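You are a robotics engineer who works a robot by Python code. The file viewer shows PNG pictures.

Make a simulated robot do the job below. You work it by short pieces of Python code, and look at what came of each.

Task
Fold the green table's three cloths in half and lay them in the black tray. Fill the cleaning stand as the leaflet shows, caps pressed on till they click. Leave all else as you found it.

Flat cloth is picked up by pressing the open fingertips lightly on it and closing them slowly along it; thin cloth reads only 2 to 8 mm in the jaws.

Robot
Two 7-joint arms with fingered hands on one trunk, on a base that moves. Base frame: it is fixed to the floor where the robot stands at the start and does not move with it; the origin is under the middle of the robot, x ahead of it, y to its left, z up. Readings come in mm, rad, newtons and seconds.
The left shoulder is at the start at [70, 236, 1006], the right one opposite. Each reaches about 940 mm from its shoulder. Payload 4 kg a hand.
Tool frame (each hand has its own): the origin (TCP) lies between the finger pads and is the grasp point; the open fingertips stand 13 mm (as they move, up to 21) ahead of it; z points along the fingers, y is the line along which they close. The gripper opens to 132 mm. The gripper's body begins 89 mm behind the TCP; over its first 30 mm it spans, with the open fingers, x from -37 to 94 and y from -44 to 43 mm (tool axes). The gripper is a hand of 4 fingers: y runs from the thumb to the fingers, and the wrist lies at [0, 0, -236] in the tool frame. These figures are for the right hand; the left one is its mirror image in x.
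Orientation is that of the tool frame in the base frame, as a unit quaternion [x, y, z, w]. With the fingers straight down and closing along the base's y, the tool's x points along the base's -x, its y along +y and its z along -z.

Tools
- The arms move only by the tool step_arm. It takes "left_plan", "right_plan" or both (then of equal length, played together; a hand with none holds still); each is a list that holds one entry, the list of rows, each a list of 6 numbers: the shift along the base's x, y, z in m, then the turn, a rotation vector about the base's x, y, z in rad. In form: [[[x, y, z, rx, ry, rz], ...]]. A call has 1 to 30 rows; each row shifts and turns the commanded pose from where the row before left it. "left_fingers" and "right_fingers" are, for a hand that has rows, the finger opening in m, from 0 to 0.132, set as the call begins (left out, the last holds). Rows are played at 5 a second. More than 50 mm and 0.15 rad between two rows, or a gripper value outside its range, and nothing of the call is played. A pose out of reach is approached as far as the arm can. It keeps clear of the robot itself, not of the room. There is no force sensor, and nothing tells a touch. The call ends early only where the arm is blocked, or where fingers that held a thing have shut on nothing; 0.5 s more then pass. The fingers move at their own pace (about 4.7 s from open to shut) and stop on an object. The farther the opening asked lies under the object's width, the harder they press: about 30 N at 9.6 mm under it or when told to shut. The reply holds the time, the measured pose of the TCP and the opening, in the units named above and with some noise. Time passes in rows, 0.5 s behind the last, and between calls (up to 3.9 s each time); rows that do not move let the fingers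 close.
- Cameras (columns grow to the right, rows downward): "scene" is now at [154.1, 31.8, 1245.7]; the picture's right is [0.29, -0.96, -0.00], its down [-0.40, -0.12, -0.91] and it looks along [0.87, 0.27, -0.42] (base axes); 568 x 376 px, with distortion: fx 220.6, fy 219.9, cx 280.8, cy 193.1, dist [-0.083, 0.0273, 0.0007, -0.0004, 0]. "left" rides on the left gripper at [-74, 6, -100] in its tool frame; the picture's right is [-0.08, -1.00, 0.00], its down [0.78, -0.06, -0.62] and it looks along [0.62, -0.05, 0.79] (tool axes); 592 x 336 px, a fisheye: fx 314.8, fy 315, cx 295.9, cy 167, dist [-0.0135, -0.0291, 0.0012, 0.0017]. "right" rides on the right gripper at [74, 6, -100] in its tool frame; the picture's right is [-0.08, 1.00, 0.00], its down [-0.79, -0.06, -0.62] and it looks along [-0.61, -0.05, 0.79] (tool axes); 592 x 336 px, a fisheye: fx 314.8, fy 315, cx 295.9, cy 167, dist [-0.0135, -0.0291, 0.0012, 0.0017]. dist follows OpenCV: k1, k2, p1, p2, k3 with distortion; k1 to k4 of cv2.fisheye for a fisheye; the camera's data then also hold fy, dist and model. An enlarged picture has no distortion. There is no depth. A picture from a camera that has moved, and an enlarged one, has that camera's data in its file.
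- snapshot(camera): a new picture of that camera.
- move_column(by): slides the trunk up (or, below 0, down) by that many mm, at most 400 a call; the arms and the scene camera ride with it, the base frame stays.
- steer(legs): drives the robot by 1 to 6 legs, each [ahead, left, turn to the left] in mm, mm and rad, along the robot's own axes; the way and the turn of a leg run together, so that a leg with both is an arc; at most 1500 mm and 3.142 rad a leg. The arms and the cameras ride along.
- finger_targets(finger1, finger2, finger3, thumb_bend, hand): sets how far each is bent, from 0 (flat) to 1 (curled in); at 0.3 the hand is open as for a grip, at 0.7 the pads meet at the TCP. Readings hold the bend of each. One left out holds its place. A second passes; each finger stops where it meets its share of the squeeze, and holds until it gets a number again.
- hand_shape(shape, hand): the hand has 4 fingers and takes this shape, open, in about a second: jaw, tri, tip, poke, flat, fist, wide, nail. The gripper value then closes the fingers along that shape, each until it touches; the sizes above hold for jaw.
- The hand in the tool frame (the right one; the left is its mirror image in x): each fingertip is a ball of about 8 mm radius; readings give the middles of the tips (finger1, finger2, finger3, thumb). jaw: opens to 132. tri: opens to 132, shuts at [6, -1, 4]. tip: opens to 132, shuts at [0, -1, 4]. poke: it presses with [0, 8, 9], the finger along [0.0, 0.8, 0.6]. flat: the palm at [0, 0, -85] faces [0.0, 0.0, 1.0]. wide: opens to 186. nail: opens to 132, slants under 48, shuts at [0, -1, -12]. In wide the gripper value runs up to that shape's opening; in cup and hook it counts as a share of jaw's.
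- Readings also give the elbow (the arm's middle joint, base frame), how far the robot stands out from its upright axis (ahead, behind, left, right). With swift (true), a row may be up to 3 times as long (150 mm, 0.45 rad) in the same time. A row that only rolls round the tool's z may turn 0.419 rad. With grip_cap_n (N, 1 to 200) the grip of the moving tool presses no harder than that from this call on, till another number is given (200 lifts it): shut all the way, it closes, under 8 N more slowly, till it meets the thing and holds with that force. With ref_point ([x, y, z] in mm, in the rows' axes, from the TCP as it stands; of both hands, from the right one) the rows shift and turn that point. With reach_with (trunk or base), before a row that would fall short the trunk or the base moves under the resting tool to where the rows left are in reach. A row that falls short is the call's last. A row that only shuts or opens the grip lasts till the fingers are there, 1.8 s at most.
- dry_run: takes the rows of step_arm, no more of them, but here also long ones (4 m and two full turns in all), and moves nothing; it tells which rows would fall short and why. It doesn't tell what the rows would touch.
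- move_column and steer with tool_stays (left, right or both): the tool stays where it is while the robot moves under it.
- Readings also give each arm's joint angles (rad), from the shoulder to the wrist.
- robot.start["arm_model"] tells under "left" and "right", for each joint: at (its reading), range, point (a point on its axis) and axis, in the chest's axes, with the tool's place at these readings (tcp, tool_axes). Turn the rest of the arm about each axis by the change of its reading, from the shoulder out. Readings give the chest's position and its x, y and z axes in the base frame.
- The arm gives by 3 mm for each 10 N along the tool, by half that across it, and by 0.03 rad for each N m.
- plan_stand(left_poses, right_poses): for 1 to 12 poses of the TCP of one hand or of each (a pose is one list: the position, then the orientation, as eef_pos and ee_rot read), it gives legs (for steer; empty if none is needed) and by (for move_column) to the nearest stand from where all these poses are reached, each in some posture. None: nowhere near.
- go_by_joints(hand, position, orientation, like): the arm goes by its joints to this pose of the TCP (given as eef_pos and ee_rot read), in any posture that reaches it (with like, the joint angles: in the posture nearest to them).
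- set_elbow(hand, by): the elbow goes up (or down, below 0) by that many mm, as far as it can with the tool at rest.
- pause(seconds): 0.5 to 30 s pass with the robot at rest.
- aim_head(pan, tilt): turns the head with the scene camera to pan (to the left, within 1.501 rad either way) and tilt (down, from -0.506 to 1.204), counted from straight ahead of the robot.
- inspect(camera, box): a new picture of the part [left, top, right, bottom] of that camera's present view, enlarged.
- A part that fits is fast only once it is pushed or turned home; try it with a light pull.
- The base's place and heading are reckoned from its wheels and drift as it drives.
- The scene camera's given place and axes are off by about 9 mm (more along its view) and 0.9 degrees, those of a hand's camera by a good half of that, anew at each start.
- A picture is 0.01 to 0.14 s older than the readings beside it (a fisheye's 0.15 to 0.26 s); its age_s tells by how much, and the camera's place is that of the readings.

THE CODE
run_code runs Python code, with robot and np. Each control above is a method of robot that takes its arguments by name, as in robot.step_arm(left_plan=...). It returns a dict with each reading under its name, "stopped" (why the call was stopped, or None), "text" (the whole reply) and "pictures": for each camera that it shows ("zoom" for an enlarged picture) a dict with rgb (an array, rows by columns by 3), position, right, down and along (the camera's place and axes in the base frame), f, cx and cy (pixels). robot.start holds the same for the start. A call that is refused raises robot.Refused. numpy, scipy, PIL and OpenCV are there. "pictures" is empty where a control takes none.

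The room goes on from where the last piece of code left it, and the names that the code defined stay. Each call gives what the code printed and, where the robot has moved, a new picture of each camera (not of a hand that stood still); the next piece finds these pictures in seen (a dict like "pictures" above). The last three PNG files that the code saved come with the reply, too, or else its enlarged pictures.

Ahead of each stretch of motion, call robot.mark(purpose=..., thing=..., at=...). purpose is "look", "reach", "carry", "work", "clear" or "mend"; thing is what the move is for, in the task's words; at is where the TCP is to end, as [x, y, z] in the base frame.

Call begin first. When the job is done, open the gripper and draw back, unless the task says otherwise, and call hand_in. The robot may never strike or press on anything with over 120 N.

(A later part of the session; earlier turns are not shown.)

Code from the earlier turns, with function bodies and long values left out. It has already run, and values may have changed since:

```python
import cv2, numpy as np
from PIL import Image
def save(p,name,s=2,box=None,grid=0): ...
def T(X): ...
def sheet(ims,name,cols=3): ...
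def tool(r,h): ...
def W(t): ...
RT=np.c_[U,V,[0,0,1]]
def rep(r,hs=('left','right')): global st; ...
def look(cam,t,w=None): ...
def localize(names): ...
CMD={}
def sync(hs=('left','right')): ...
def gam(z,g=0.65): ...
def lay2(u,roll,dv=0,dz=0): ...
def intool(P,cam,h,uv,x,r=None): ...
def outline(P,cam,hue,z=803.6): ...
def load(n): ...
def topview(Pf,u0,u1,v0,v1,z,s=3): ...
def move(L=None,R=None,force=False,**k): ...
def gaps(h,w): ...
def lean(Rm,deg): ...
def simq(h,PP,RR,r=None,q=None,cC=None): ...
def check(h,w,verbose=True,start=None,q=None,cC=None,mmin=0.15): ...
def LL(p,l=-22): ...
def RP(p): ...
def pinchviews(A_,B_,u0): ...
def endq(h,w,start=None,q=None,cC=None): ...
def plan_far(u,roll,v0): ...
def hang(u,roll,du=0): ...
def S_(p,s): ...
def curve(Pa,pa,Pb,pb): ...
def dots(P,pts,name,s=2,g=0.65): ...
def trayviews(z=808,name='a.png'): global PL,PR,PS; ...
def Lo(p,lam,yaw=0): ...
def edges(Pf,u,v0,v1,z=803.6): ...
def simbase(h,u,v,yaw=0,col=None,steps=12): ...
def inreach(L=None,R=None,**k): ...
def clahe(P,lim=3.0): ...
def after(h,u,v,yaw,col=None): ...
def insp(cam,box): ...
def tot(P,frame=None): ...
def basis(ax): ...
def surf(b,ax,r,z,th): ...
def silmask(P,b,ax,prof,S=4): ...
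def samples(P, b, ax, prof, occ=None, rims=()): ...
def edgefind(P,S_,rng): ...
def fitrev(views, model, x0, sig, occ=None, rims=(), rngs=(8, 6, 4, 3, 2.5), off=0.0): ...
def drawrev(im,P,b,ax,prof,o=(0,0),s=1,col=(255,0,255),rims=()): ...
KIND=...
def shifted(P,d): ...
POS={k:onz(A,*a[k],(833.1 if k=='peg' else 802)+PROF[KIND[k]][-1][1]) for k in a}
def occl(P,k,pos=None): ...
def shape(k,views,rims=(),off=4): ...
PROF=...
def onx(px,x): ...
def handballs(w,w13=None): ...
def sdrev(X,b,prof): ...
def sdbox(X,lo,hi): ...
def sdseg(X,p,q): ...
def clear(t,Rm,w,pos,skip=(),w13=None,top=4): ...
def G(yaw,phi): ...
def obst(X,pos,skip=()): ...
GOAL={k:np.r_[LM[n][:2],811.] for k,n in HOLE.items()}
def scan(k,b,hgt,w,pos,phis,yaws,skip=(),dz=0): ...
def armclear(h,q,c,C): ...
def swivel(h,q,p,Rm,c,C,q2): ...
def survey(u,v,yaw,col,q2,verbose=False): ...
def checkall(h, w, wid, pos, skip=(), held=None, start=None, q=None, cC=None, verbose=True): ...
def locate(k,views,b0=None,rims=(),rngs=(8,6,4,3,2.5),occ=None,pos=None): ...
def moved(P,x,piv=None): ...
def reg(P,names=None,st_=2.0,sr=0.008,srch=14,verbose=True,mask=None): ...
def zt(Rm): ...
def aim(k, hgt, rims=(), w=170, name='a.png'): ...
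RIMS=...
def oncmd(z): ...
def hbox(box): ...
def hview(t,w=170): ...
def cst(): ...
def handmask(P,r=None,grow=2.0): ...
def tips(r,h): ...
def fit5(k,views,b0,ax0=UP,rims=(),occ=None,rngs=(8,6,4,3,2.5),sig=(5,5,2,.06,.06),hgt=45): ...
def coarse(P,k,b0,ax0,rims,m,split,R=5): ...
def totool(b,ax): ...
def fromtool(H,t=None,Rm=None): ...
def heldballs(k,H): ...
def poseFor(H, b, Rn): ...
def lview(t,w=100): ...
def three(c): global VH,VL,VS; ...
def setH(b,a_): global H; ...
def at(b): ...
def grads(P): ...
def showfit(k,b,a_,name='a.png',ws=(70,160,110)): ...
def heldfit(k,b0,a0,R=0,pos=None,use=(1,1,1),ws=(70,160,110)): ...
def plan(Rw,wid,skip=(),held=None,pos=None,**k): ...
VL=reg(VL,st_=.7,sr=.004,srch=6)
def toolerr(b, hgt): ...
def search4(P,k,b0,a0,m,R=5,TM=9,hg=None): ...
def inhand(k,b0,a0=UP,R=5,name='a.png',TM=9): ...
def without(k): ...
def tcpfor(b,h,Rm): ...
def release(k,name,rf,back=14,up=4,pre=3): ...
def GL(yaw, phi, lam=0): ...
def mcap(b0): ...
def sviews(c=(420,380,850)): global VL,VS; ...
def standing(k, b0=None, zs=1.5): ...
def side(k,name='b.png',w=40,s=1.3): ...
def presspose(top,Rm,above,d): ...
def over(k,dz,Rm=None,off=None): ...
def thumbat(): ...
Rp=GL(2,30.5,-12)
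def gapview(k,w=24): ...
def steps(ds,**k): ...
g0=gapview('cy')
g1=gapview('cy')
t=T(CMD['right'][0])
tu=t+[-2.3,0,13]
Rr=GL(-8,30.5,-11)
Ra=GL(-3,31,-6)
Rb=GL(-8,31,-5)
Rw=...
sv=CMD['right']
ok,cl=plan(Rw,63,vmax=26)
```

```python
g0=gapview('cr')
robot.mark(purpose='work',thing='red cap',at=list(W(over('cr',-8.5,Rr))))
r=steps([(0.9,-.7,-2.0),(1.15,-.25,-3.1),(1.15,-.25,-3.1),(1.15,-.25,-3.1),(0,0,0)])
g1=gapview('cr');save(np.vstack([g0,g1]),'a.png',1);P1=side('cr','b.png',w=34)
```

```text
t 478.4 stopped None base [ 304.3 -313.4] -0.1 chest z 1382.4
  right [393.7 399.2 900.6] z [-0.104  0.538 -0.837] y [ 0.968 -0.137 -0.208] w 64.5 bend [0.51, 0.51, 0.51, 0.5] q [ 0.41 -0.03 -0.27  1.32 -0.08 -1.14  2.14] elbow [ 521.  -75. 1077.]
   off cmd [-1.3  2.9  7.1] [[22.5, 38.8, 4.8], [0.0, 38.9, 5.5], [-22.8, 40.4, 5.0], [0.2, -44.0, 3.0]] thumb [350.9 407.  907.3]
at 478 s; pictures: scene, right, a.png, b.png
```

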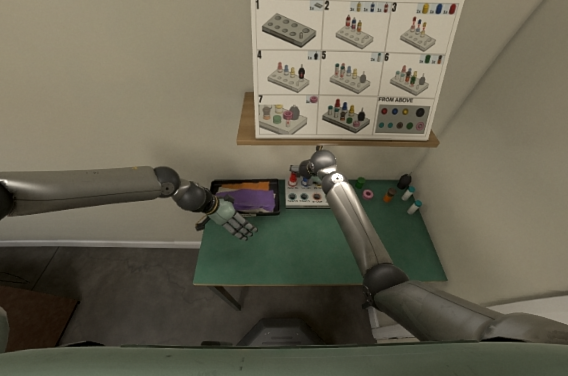

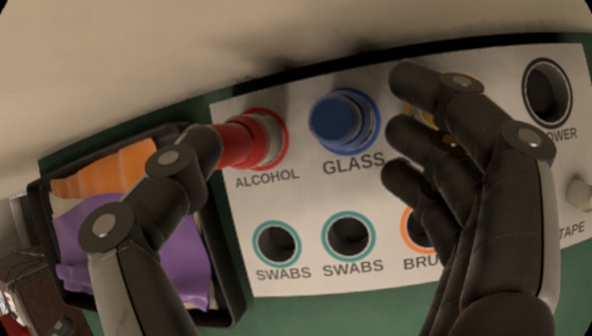

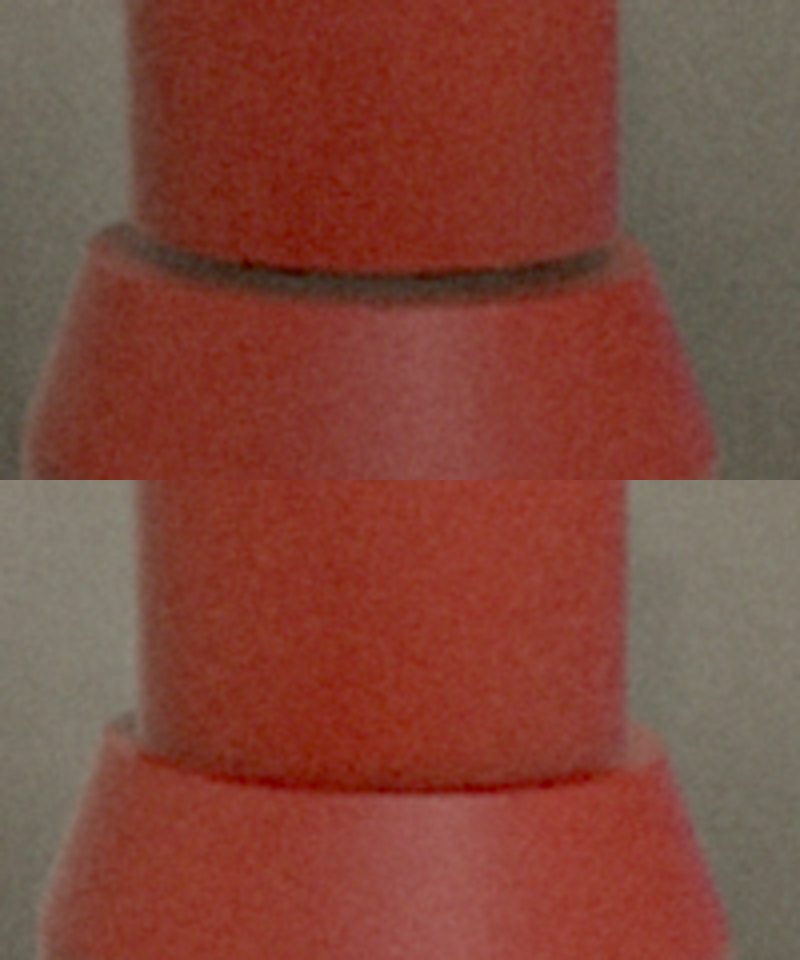

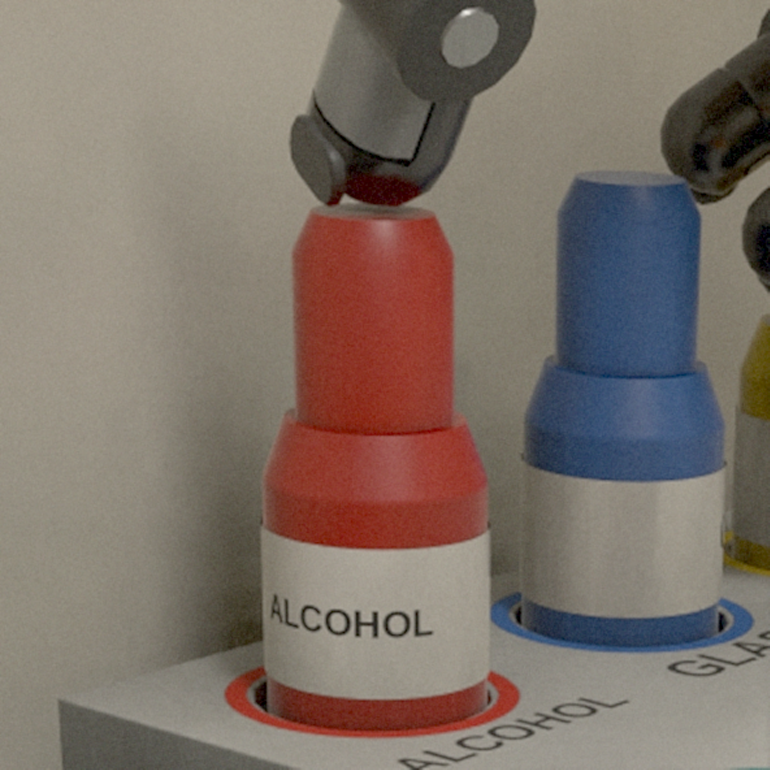

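```python
POS['cr']=GOAL['cr'].copy()
t=T(CMD['right'][0]);tu=t+[-3,0.6,14]
Rg=GL(0,30,2);g=tcpfor(POS['cr']+[2.4,-1.2,0],18,Rg)
Rw=[(tu+[-7,-3,8],GL(-7,30.5,-5)),(g+[14,-4,25],GL(-3,30.5,1)),(g+[1,-2,15],Rg),(g,Rg)]
sv=CMD['right'];CMD['right']=(W(tu),Rr)
a1=check('right',Rw)
for w_ in (62,50,40,32): cl=checkall('right',Rw,w_,POS,skip=('red',))
CMD['right']=sv
print([w[0].round(1) for w in Rw])
```

```text
right OK shelf gap 69, wall gap 348, err 0.0, margin 0.37 (j2) end [ 0.58 -0.02 -0.59  1.12  0.02 -1.19  2.13] marg 0.38 elbow [ 514.  -29. 1107.] j5 [ 378.  217. 1093.]
  clear [(-3.9, 'cb', 'f2', [347, 403, 893]), (4.1, 'blue', 'f2', [347, 403, 893]), (5.5, 'cr', 'th', [392, 397, 907]), (12.1, 'cy', 'f1', [392, 397, 907]), (12.1, 'shelf', 'wrist', [360, 399, 918])]
  clear [(1.2, 'cb', 'f2', [347, 403, 893]), (4.9, 'cr', 'th', [392, 397, 907]), (9.3, 'blue', 'f2', [347, 403, 893]), (12.1, 'shelf', 'wrist', [360, 399, 918]), (15.7, 'back', 'cam', [347, 403, 893])]
  clear [(4.3, 'cb', 'f2', [392, 397, 907]), (6.0, 'cr', 'th', [392, 397, 907]), (12.1, 'blue', 'f2', [392, 397, 907]), (12.1, 'shelf', 'wrist', [360, 399, 918]), (15.7, 'back', 'cam', [347, 403, 893])]
  clear [(1.4, 'cb', 'f2', [392, 397, 907]), (4.8, 'cr', 'th', [347, 403, 895]), (9.1, 'blue', 'f2', [392, 397, 907]), (12.1, 'shelf', 'wrist', [360, 399, 918]), (15.7, 'back', 'cam', [347, 403, 893])]
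[array([385.1, 393.9, 915.5]), array([360.7, 399.2, 917.5]), array([347.7, 401.2, 907.5]), array([346.7, 403.2, 892.5])]
at 478 s; pictures: none, as the robot has not moved
```

```python
r=steps([(.4,0,-1),(-1.8,.3,5),(-1.6,.3,5),(0,0,5)])
robot.mark(purpose='reach',thing='red cap',at=list(W(g)))
r=move(R=Rw,n=7,post=1,rf=32)
b=aim('cr',20,RIMS['cap'],w=130,name='a.png');d=toolerr(b,18)
P0=side('cr','b.png',w=34)
```

```text
t 479.7 stopped None base [ 304.3 -313.4] -0.1 chest z 1382.3
  right [391.6 397.7 907.1] z [-0.093  0.527 -0.844] y [ 0.972 -0.136 -0.191] w 56.7 bend [0.51, 0.51, 0.51, 0.55] q [ 0.42 -0.03 -0.3   1.34 -0.06 -1.18  2.13] elbow [ 521.  -73. 1078.]
   off cmd [-0.5  0.8 -0.4] [[22.5, 38.8, 4.8], [0.0, 38.9, 5.5], [-22.8, 40.4, 5.0], [-1.1, -34.6, 4.1]] thumb [357.4 403.7 909.7]
t 481.5 stopped None base [ 304.3 -313.4] -0.1 chest z 1382.3
  right [346.2 404.1 892.6] z [ 0.035  0.505 -0.863] y [ 0.999 -0.003  0.039] w 32.3 bend [0.6, 0.6, 0.6, 0.6] q [ 0.57 -0.02 -0.6   1.15  0.06 -1.2   2.1 ] elbow [ 516.  -32. 1104.]
   off cmd right [-0.5  0.8  0.1] rot [ 0.31 -0.22 -0.15] [[22.3, 24.2, 4.6], [-0.4, 24.2, 5.2], [-22.5, 23.7, 6.1], [-0.1, -25.9, 4.6]]
cr seen at [348.8 405.  868.1] shift [ 2.6 -1.7 -2.6] res 0.25
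needed shift [ 0.19 -0.47 -2.6 ] along closing line 0.10
at 482 s; pictures: scene, right, a.png, b.png
```

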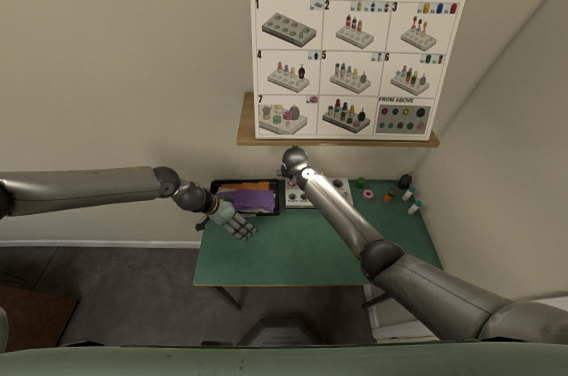

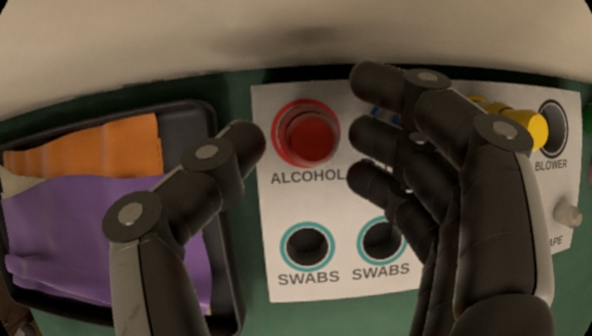

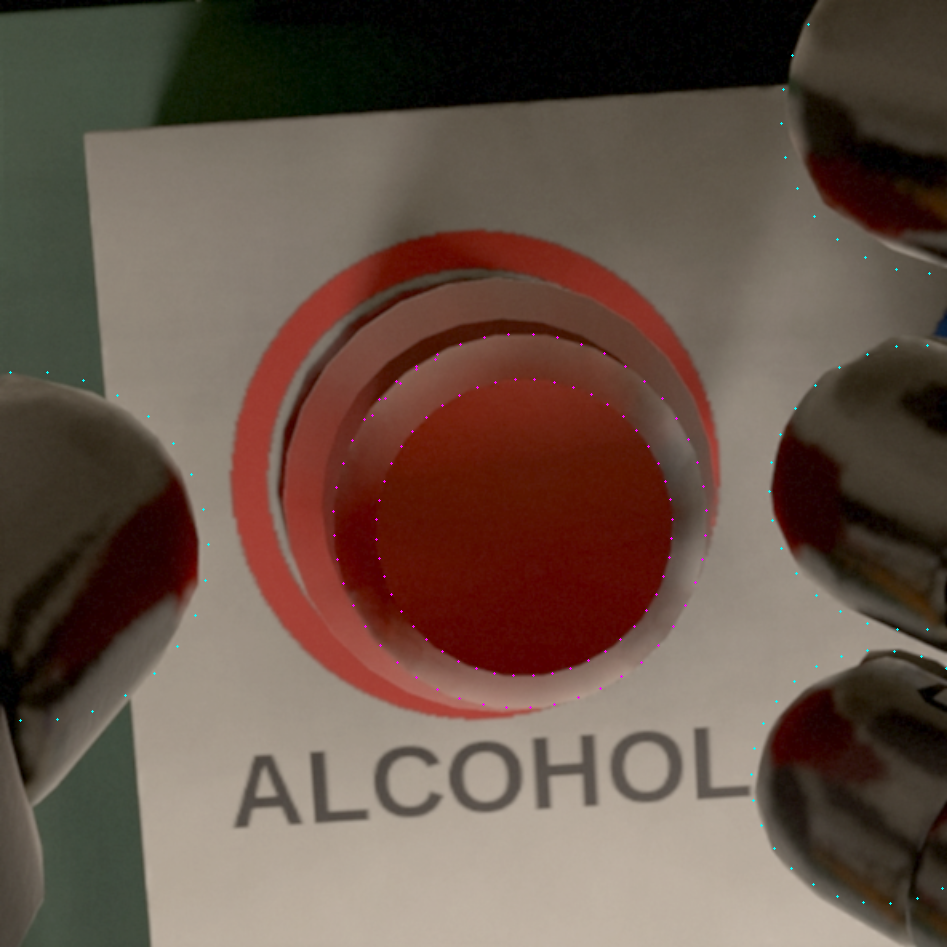

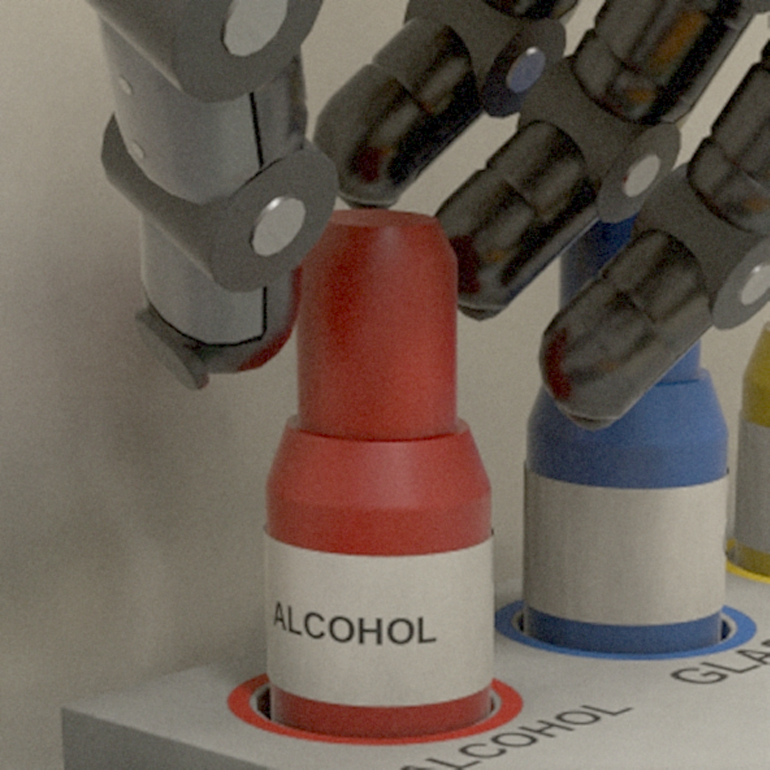

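```python
def pull(k,name,d=(0,0,0)):
    global P0,P1
    robot.mark(purpose='work',thing=name,at=list(CMD['right'][0]+[0,0,5]))
    r=steps([d,(0,0,0),(0,0,0),(0,0,0),(0,0,2.5),(0,0,2.5)],right_fingers=.0165,grip_cap_n=12)
    P1=side(k,'b.png',w=34);sheet([gam(P,.6)[::-1,::-1] for P in (P0,P1)],'b.png',2)
pull('cr','red cap',(0.1,-.3,-0.5))
```

```text
t 484.0 stopped None base [ 304.3 -313.4] -0.1 chest z 1382.3
  right [346.2 404.5 896. ] z [ 0.035  0.505 -0.863] y [ 0.999 -0.003  0.039] w 15.8 bend [0.66, 0.64, 0.67, 0.65] q [ 0.57 -0.02 -0.6   1.16  0.06 -1.21  2.1 ] elbow [ 516.  -32. 1105.]
   off cmd [-0.5  1.6 -1. ] [[23.6, 14.9, 4.2], [0.1, 18.7, 6.2], [-22.7, 13.7, 4.4], [-0.2, -17.9, 4.0]] thumb [328.5 406.4 891.8]
at 484 s; pictures: scene, right, b.png
```

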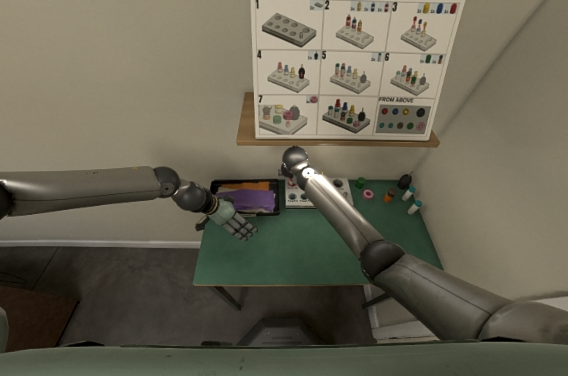

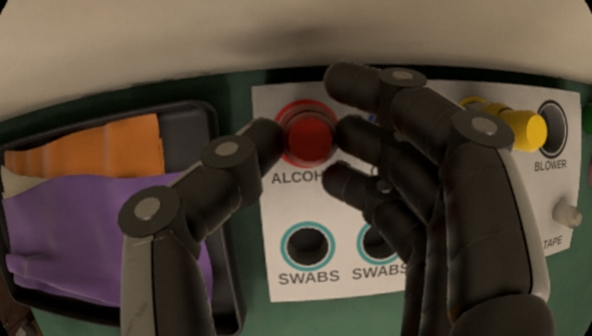

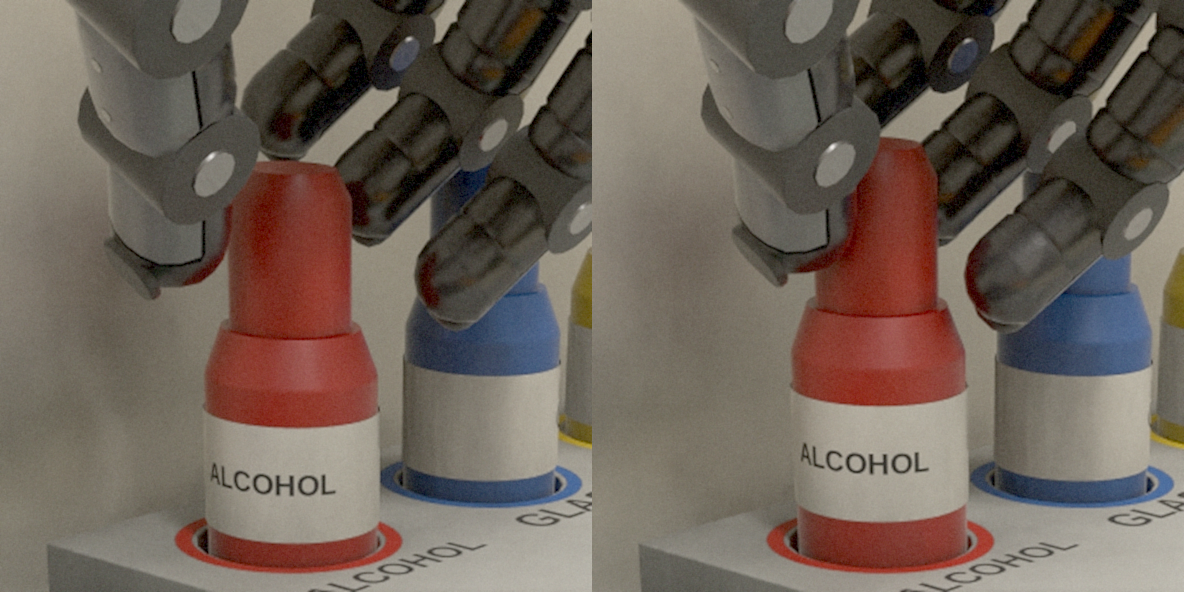

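```python
def hop(k0,k1,name0,name1,off):
    global P0,g
    r=steps([(0,0,-3),(0,0,-2.8)])
    t=T(CMD['right'][0]);g=tcpfor(POS[k1]+off,17.5,Rg)
    Rw=[(t+[0,-2,15],Rg),(t+[10,-4,23],Rg),(g+[-10,-4,23],Rg),(g+[0,-2,15],Rg),(g,Rg)]
    ok,cl=plan(Rw,32,skip=('red','blue','yel'),vmax=15)
    assert ok and cl>2
    robot.mark(purpose='reach',thing=name1,at=list(W(g)))
    r=move(R=Rw,vmax=15,pre=3,post=1,rf=32,cap=200)
    b=aim(k1,20,RIMS['cap'],w=130,name='a.png');d=toolerr(b,17.5)
    P0=side(k1,'b.png',w=34);return d
d=hop('cr','cb','red cap','blue cap',[1.9,-1.4,0])
```

```text
t 484.8 stopped None base [ 304.3 -313.4] -0.1 chest z 1382.4
  right [346.  403.8 891.5] z [ 0.035  0.505 -0.863] y [ 0.999 -0.003  0.039] w 15.8 bend [0.65, 0.64, 0.67, 0.65] q [ 0.57 -0.02 -0.6   1.14  0.06 -1.2   2.1 ] elbow [ 516.  -33. 1104.]
   off cmd [-0.7  0.9  0.3] [[22.6, 16.1, 5.3], [-0.7, 18.3, 4.7], [-22.7, 13.7, 4.4], [-0.2, -17.9, 4.0]] thumb [328.3 405.7 887.3]
right OK shelf gap 70, wall gap 339, err 0.0, margin 0.38 (j2) end [ 0.52  0.04 -0.48  1.22 -0.02 -1.2   2.05] marg 0.44 elbow [ 539.  -45. 1094.] j5 [ 428.  215. 1090.]
  clear [(3.9, 'cr', 'th', [365, 398, 915]), (5.3, 'cb', 'th', [401, 403, 894]), (10.8, 'cy', 'f2', [401, 403, 892]), (13.7, 'shelf', 'wrist', [385, 399, 915]), (15.9, 'back', 'cam', [401, 403, 892])]
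every row is in reach
t 488.7 stopped None base [ 304.2 -313.5] -0.1 chest z 1383.3
  right [391.6 405.6 912.9] z [-0.016  0.523 -0.852] y [ 1.     0.016 -0.009] w 35.7 bend [0.6, 0.6, 0.6, 0.58] q [ 0.51  0.04 -0.43  1.27 -0.09 -1.2   2.08] elbow [ 538.  -48. 1093.]
   off cmd right [-9.4  2.5 20.9] rot [1.53 2.53 0.92] [[22.6, 24.3, 5.1], [0.4, 24.2, 6.9], [-23.1, 23.8, 5.4], [0.3, -29.7, 3.8]]
cb seen at [407.2 405.5 871. ] shift [ 6.2 -1.2  0.3] res 0.18
needed shift [4.3  0.18 0.26] along closing line 4.31
at 490 s; pictures: scene, right, a.png, b.png
```

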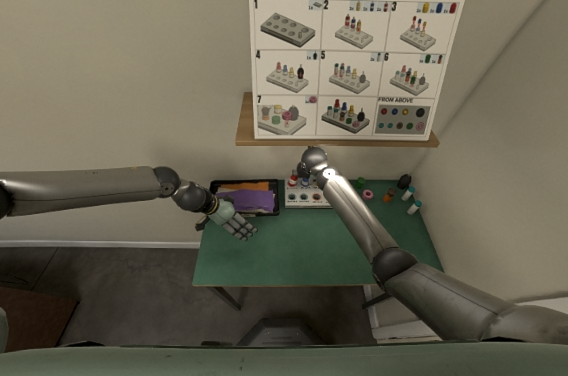

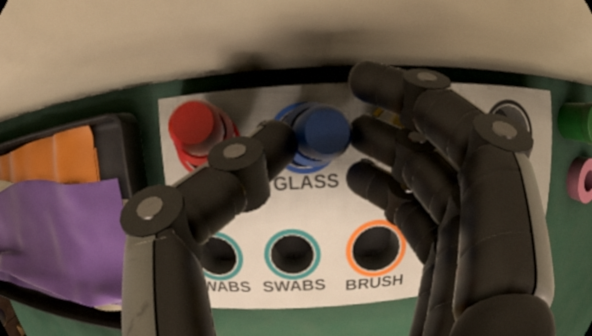

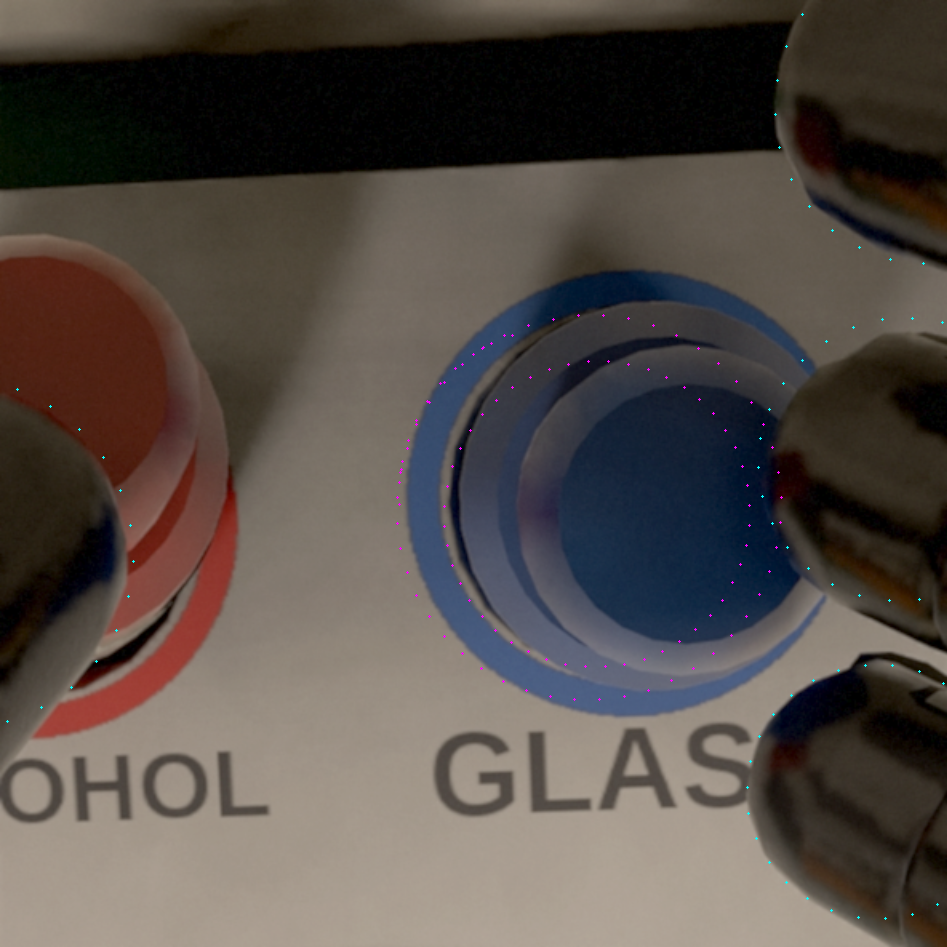

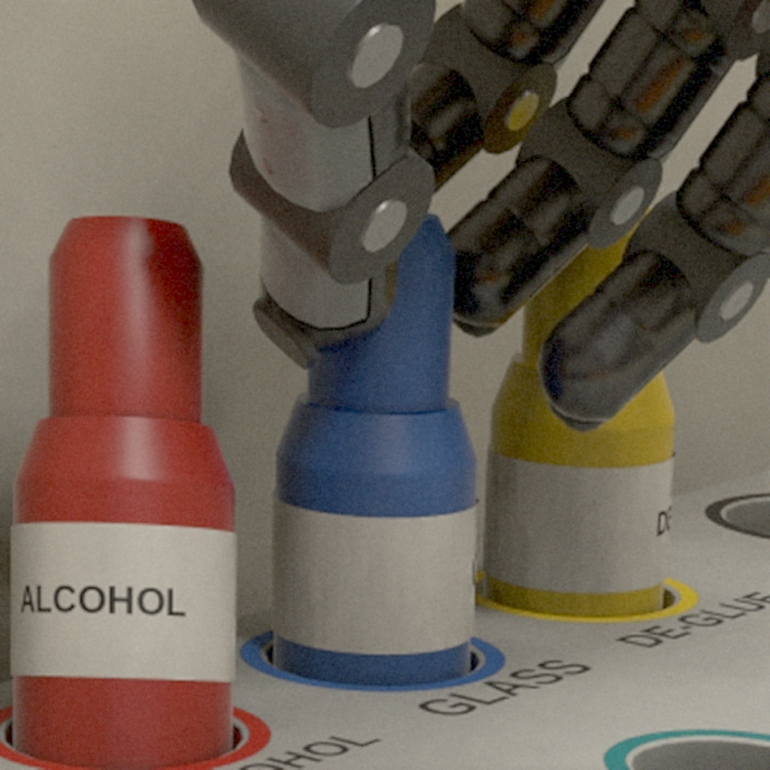

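```python
print(r['text'][:1500])
print({k:np.round(v['position'],1) for k,v in seen.items()})
Pr_=seen['right'];print('right cam (table)',T(np.array(Pr_['position'])).round(1),' expected',(T(CMD['right'][0])+(RT.T@CMD['right'][1])@[74,6,-100]).round(1))
Pa=lview([370,400,860],70);save(gam(Pa,.6)[::-1,::-1],'a.png',1.7)
Pb=tot(look('scene',[380,400,860],60));save(gam(Pb,.6),'b.png',1.8)
Pc=hbox([100,20,420,336]);save(gam(Pc,.6),'c.png',1.6)
```

```text
clock: 481.5
left_eef_pos: [624.3, 252.2, 892.1]
left_ee_rot: [0.951, 0.202, 0.229, -0.049]
left_width: 131.5
left_shape: jaw
left_bend: [0.3, 0.3, 0.3, 0.3]
left_fingertips: [[-22.8, 74.4, 5.8], [-0.4, 73.7, 5.5], [23.6, 73.5, 5.4], [0.1, -75.7, 4.1]]
left_joint angles: [1.335, 0.855, -1.95, 1.805, -0.574, -0.195, -0.229]
left_elbow: [271.9, 84.0, 1313.0]
right_eef_pos: [841.6, 417.7, 892.6]
right_ee_rot: [0.723, 0.639, 0.209, -0.158]
right_width: 32.3
right_shape: jaw
right_bend: [0.6, 0.6, 0.6, 0.6]
right_fingertips: [[22.3, 24.2, 4.6], [-0.4, 24.2, 5.2], [-22.5, 23.7, 6.1], [-0.1, -25.9, 4.6]]
right_joint angles: [0.569, -0.016, -0.602, 1.147, 0.056, -1.204, 2.105]
right_elbow: [953.0, -36.8, 1104.0]
right joints allow a turn about the tool's z of: [1.047, -6.283]
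trunk travel left (down, up): [-862.0, 78.0]
robot x, y, heading: [706.4, -288.1, 1.439]
stands out: [750.0, 290.0, 560.0, 300.0]
chest position: [705.3, -280.7, 1382.3]
chest axes: [[0.1306, 0.9914, -0.0037], [-0.9914, 0.1306, -0.0011], [-0.0006, 0.0039, 1.0]]
head pan, tilt: [0.002, 0.948]
{'scene': array([ 722.1, -151.4, 1573.2]), 'right': array([ 899.4,  422.9, 1016.6]), 'left': array([525.4, 201.5, 948.7])}
right cam (table) [ 402.8  416.8 1016.6]  expected [ 402.7  417.2 1015.8]
at 490 s; pictures: a.png, b.png, c.png
```

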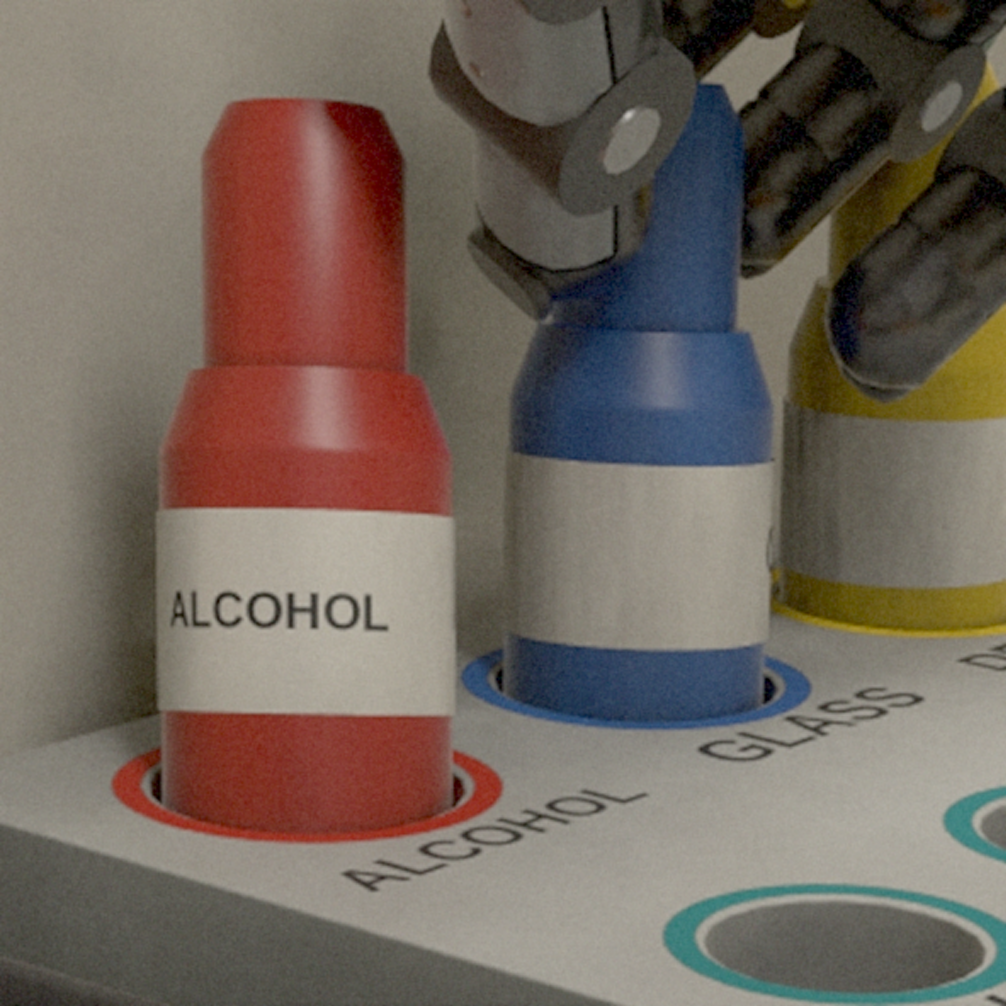

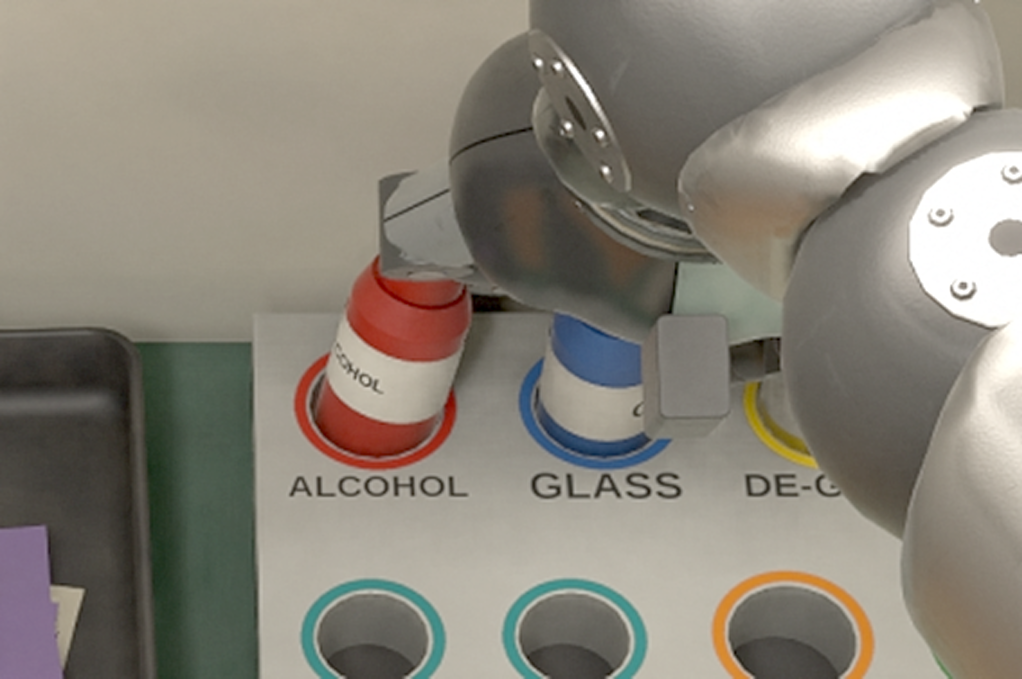

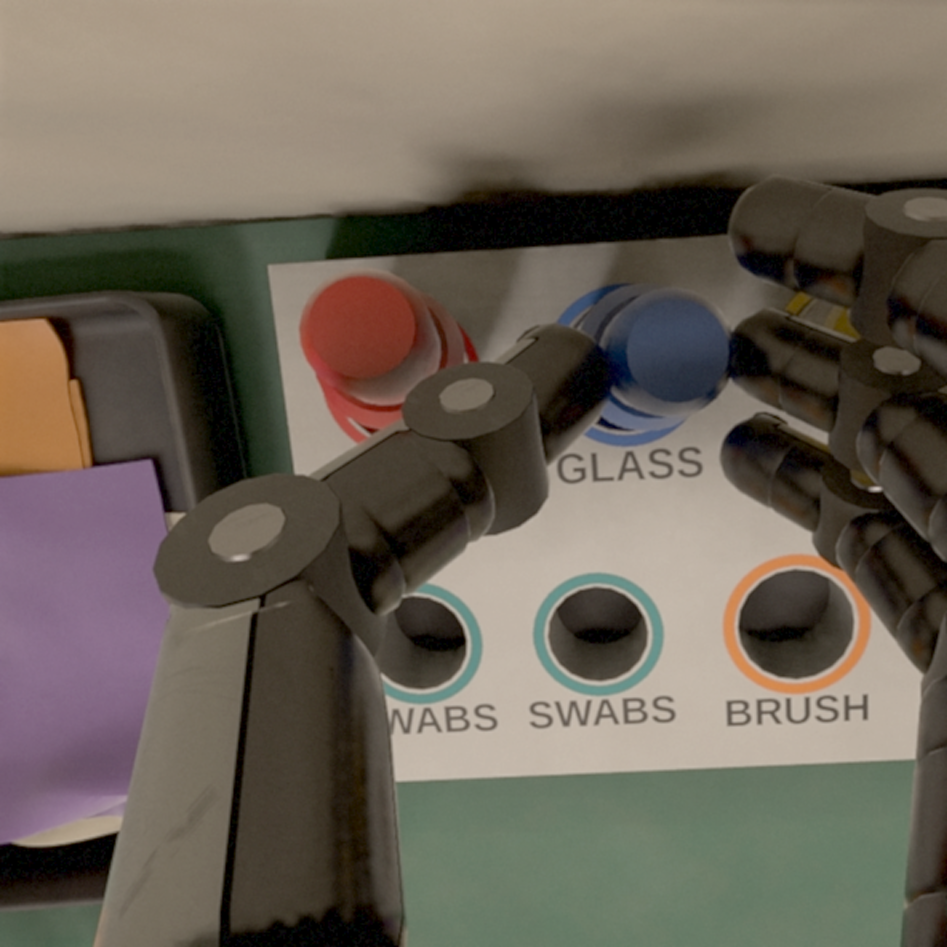

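```python
PROF['capped']=[(15,0),(15,51),(12,59.5),(10.6,59.51),(10.6,79.9),(8.05,85.3)];RIMS['capped']=[5] if isinstance(RIMS['cap'],list) else (5,)
print(RIMS)
KIND['R']='capped';KIND['B']='capped';KIND['Y']='capped';GOAL['R']=GOAL['red'].copy();GOAL['B']=GOAL['blue'].copy();GOAL['Y']=GOAL['yel'].copy()
three([360,406,870])
for P,n_ in ((VS,'a.png'),(VL,'b.png'),(VH,'c.png')):
    im=cv2.resize(gam(P,.6),None,fx=1.5,fy=1.5);a0=np.array([.14,.11,1]);a0/=np.linalg.norm(a0)
    drawrev(im,P,np.array([344.5,406,819.]),a0,PROF['capped'],s=1.5,rims=RIMS['capped']);Image.fromarray(im).save(n_)
```

```text
{'bottle': [(2, 'top'), (4, 'top'), (5, 'top')], 'cap': [(2, 'top')], 'swab': [(3, 'top')], 'pol': [(3, 'top')], 'bru': [(4, 'top')], 'tape': [(1, 'top')], 'blo': [], 'capped': [5]}
reg [-0.2  1.  -0.4] [ 0.01 -0.03 -0.01] pts {'alc': 26, 'gla': 12, 'deg': 1, 'blo': 0, 'sw1': 60, 'sw2': 60, 'bru': 60, 'pol': 8} res 0.23
reg [ 1.2  0.7 -0.2] [-0.17  0.18  0.1 ] pts {'alc': 38, 'gla': 30, 'deg': 18, 'blo': 37, 'sw1': 60, 'sw2': 60, 'bru': 43, 'pol': 20} res 0.29
reg [ 1.7  3.8 -1.8] [-0.03  0.35  0.5 ] pts {'alc': 3, 'gla': 10, 'deg': 0, 'blo': 0, 'sw1': 33, 'sw2': 60, 'bru': 35, 'pol': 0} res 0.20
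at 490 s; pictures: a.png, b.png, c.png
```

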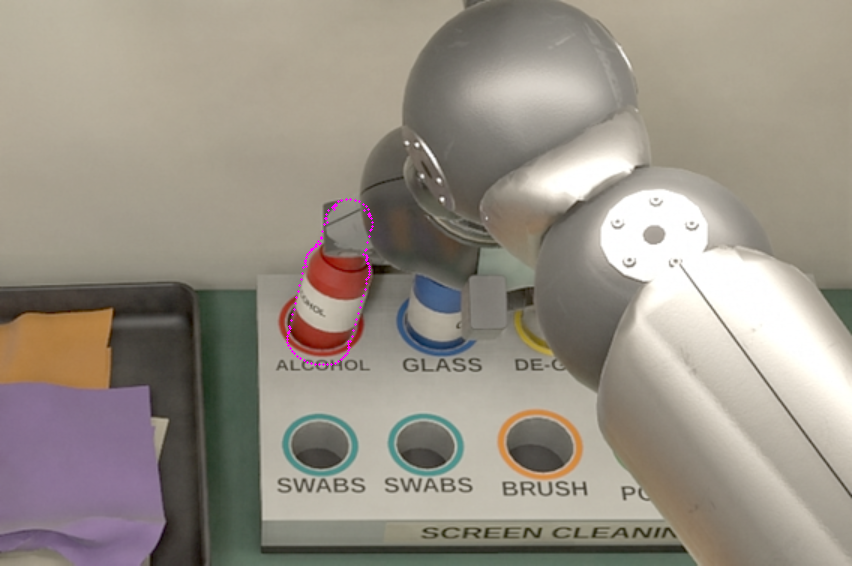

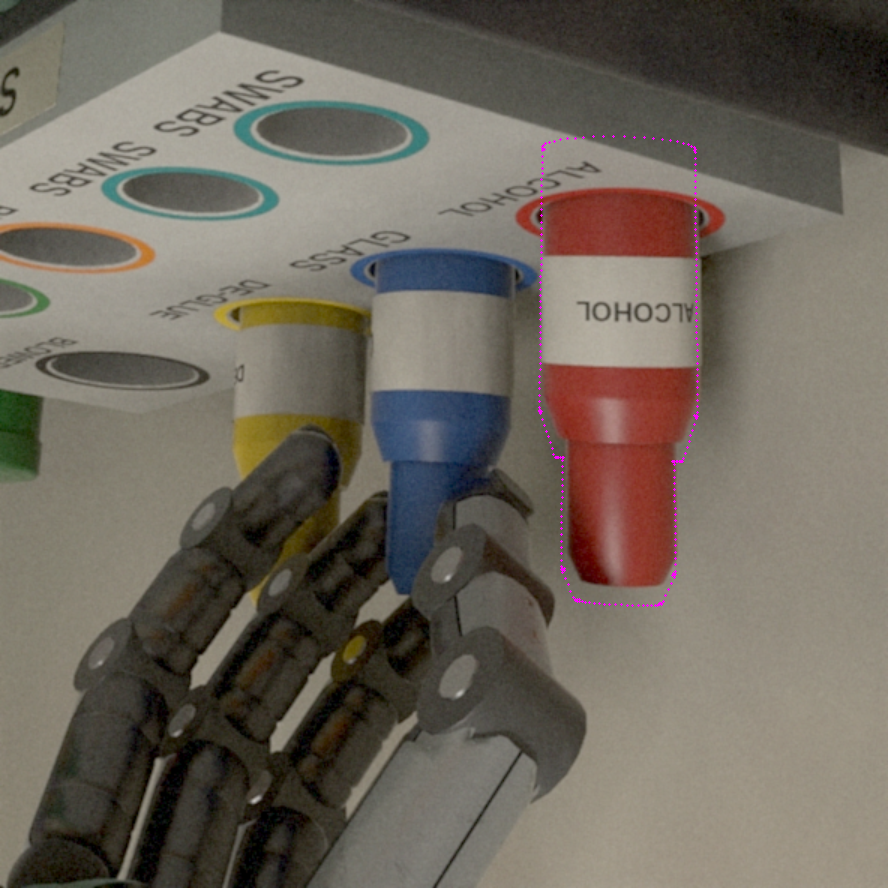

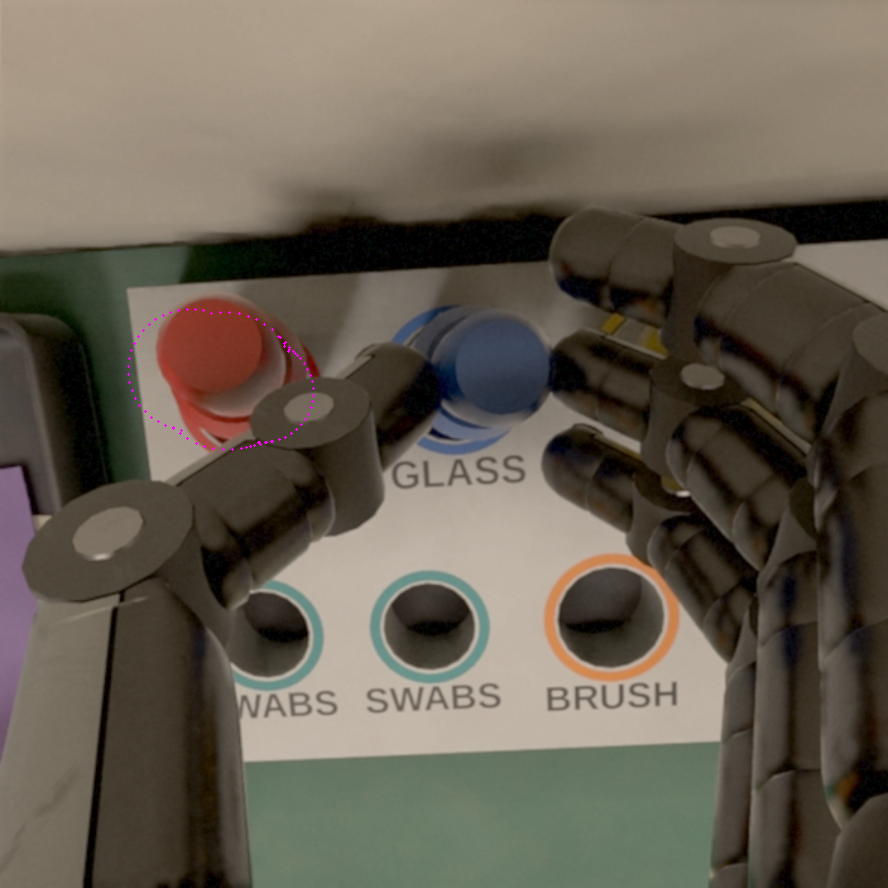

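```python
RIMS['capped']=[(5,'top')]
def capfit(k,b0,a0):
    pr=PROF['capped'];b=np.array(b0,float);a_=np.array(a0,float);a_/=np.linalg.norm(a_)
    for it in range(2):
        occ=[]
        for P in (VS,VL,VH):
            m=handmask(P)|cv2.dilate(silmask(P,b,a_,[(16,0),(16,836-b[2])]),np.ones((7,7),np.uint8))*(P is not VH)
            occ.append(m.astype(np.uint8))
        b,a_,e=fit5(k,[VS,VL,VH],b,a_,rims=RIMS['capped'],occ=occ,rngs=(12,8,5,3),sig=(3,3,3,.06,.06),hgt=60)
    print(k,'base',b.round(1),'tilt',np.degrees(a_[:2]).round(1),'top',(b+85.3*a_).round(1),round(e,2));return b,a_
bR,aR=capfit('R',[343.5,405,816.5],[.18,.14,1]);showfit('R',bR,aR,'a.png',ws=(90,260,200))
bB,aB=capfit('B',[400,406.5,815],[.09,.02,1]);showfit('B',bB,aB,'b.png',ws=(90,260,200))
```

```text
R base [343.  405.6 815.8] tilt [11.3  8.9] top [359.9 418.9 898.4] 0.43
B base [399.7 406.  813.3] tilt [4.2 2.6] top [406.  409.9 898.3] 0.35
at 490 s; pictures: a.png, b.png
```

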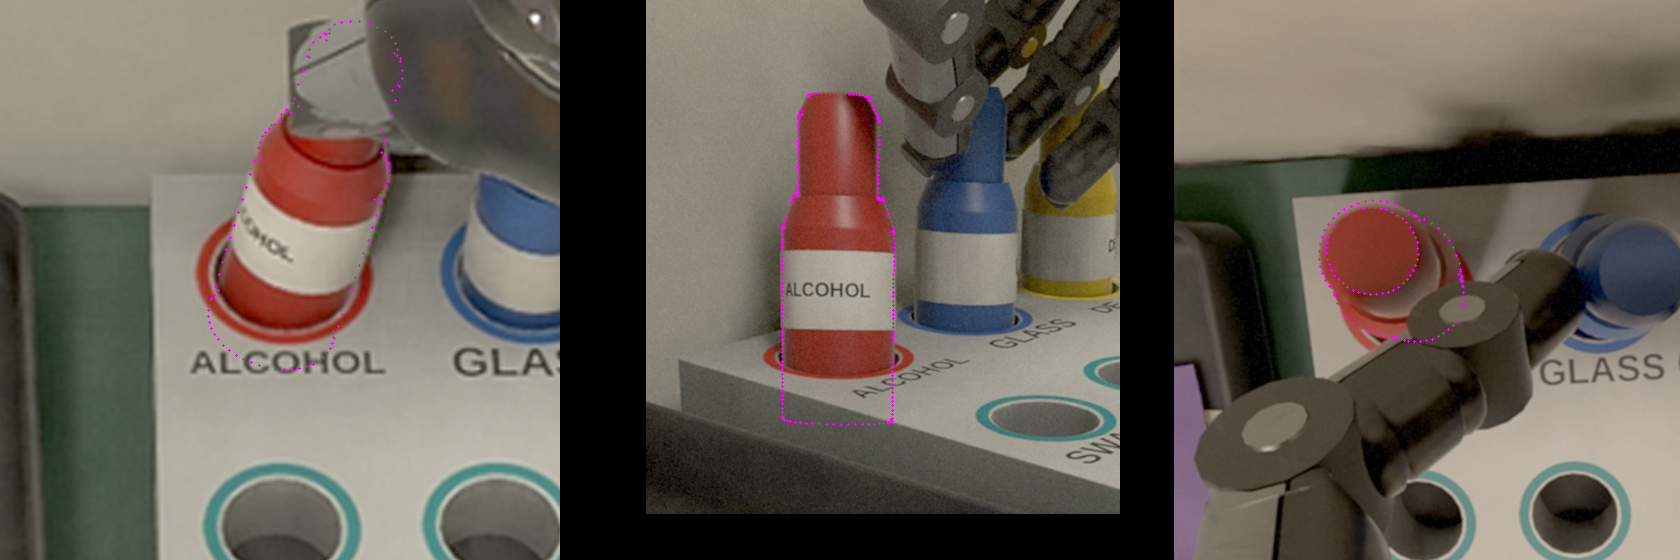

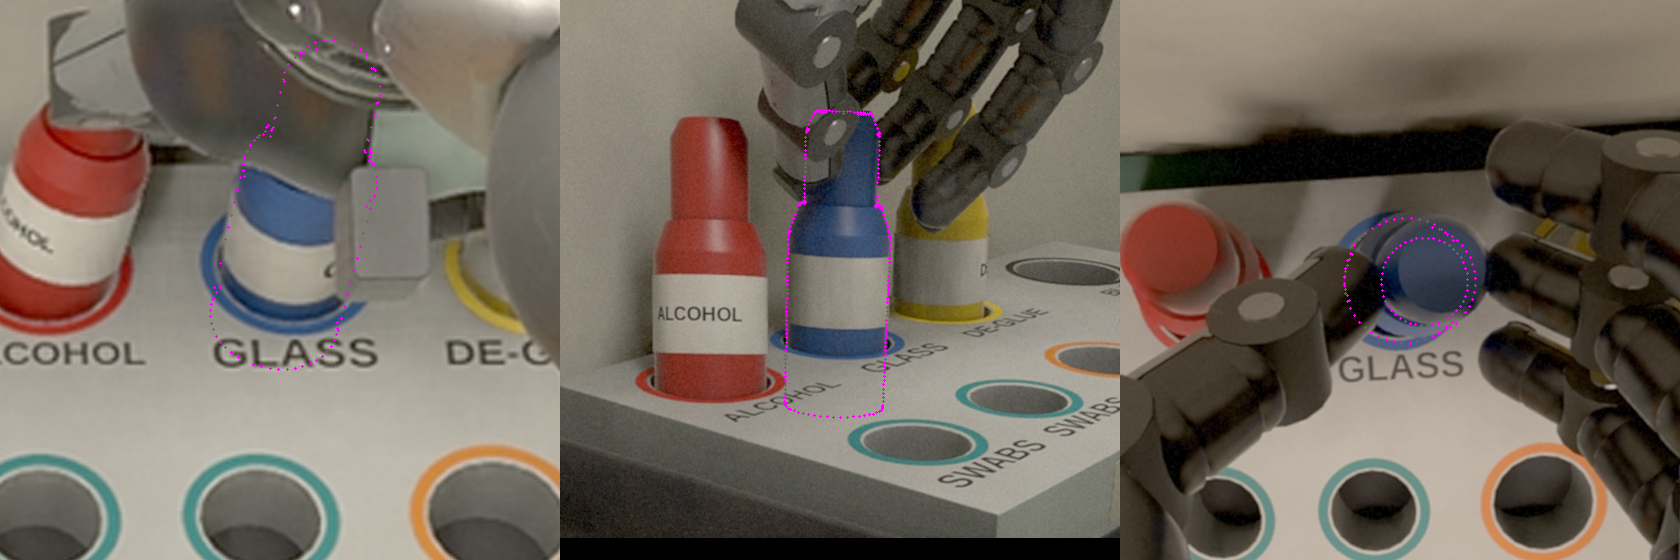

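```python
robot.mark(purpose='mend',thing='blue bottle',at=list(CMD['right'][0]))
r=steps([(0,0,0)]*4,right_fingers=.027)
Pa=lview([370,400,860],70);save(gam(Pa,.6)[::-1,::-1],'b.png',1.5)
b=aim('cb',20,RIMS['cap'],w=200,name='a.png');d=toolerr(b,17.5)
```

```text
t 491.2 stopped None base [ 304.3 -313.4] -0.1 chest z 1383.0
  right [400.5 403.8 891.7] z [ 0.03   0.498 -0.866] y [0.999 0.002 0.036] w 26.9 bend [0.62, 0.61, 0.62, 0.62] q [ 0.52  0.05 -0.49  1.23 -0.05 -1.21  2.09] elbow [ 543.  -46. 1095.]
   off cmd [-0.5  0.8 -0.3] [[23.0, 21.6, 5.2], [0.2, 21.8, 5.3], [-23.0, 21.5, 5.5], [-0.6, -23.1, 4.8]] thumb [377.6 405.7 886.4]
cb seen at [403.5 405.5 870.5] shift [ 2.5 -1.2 -0.2] res 0.23
needed shift [ 0.58  0.2  -0.15] along closing line 0.57
at 491 s; pictures: scene, b.png, a.png
```

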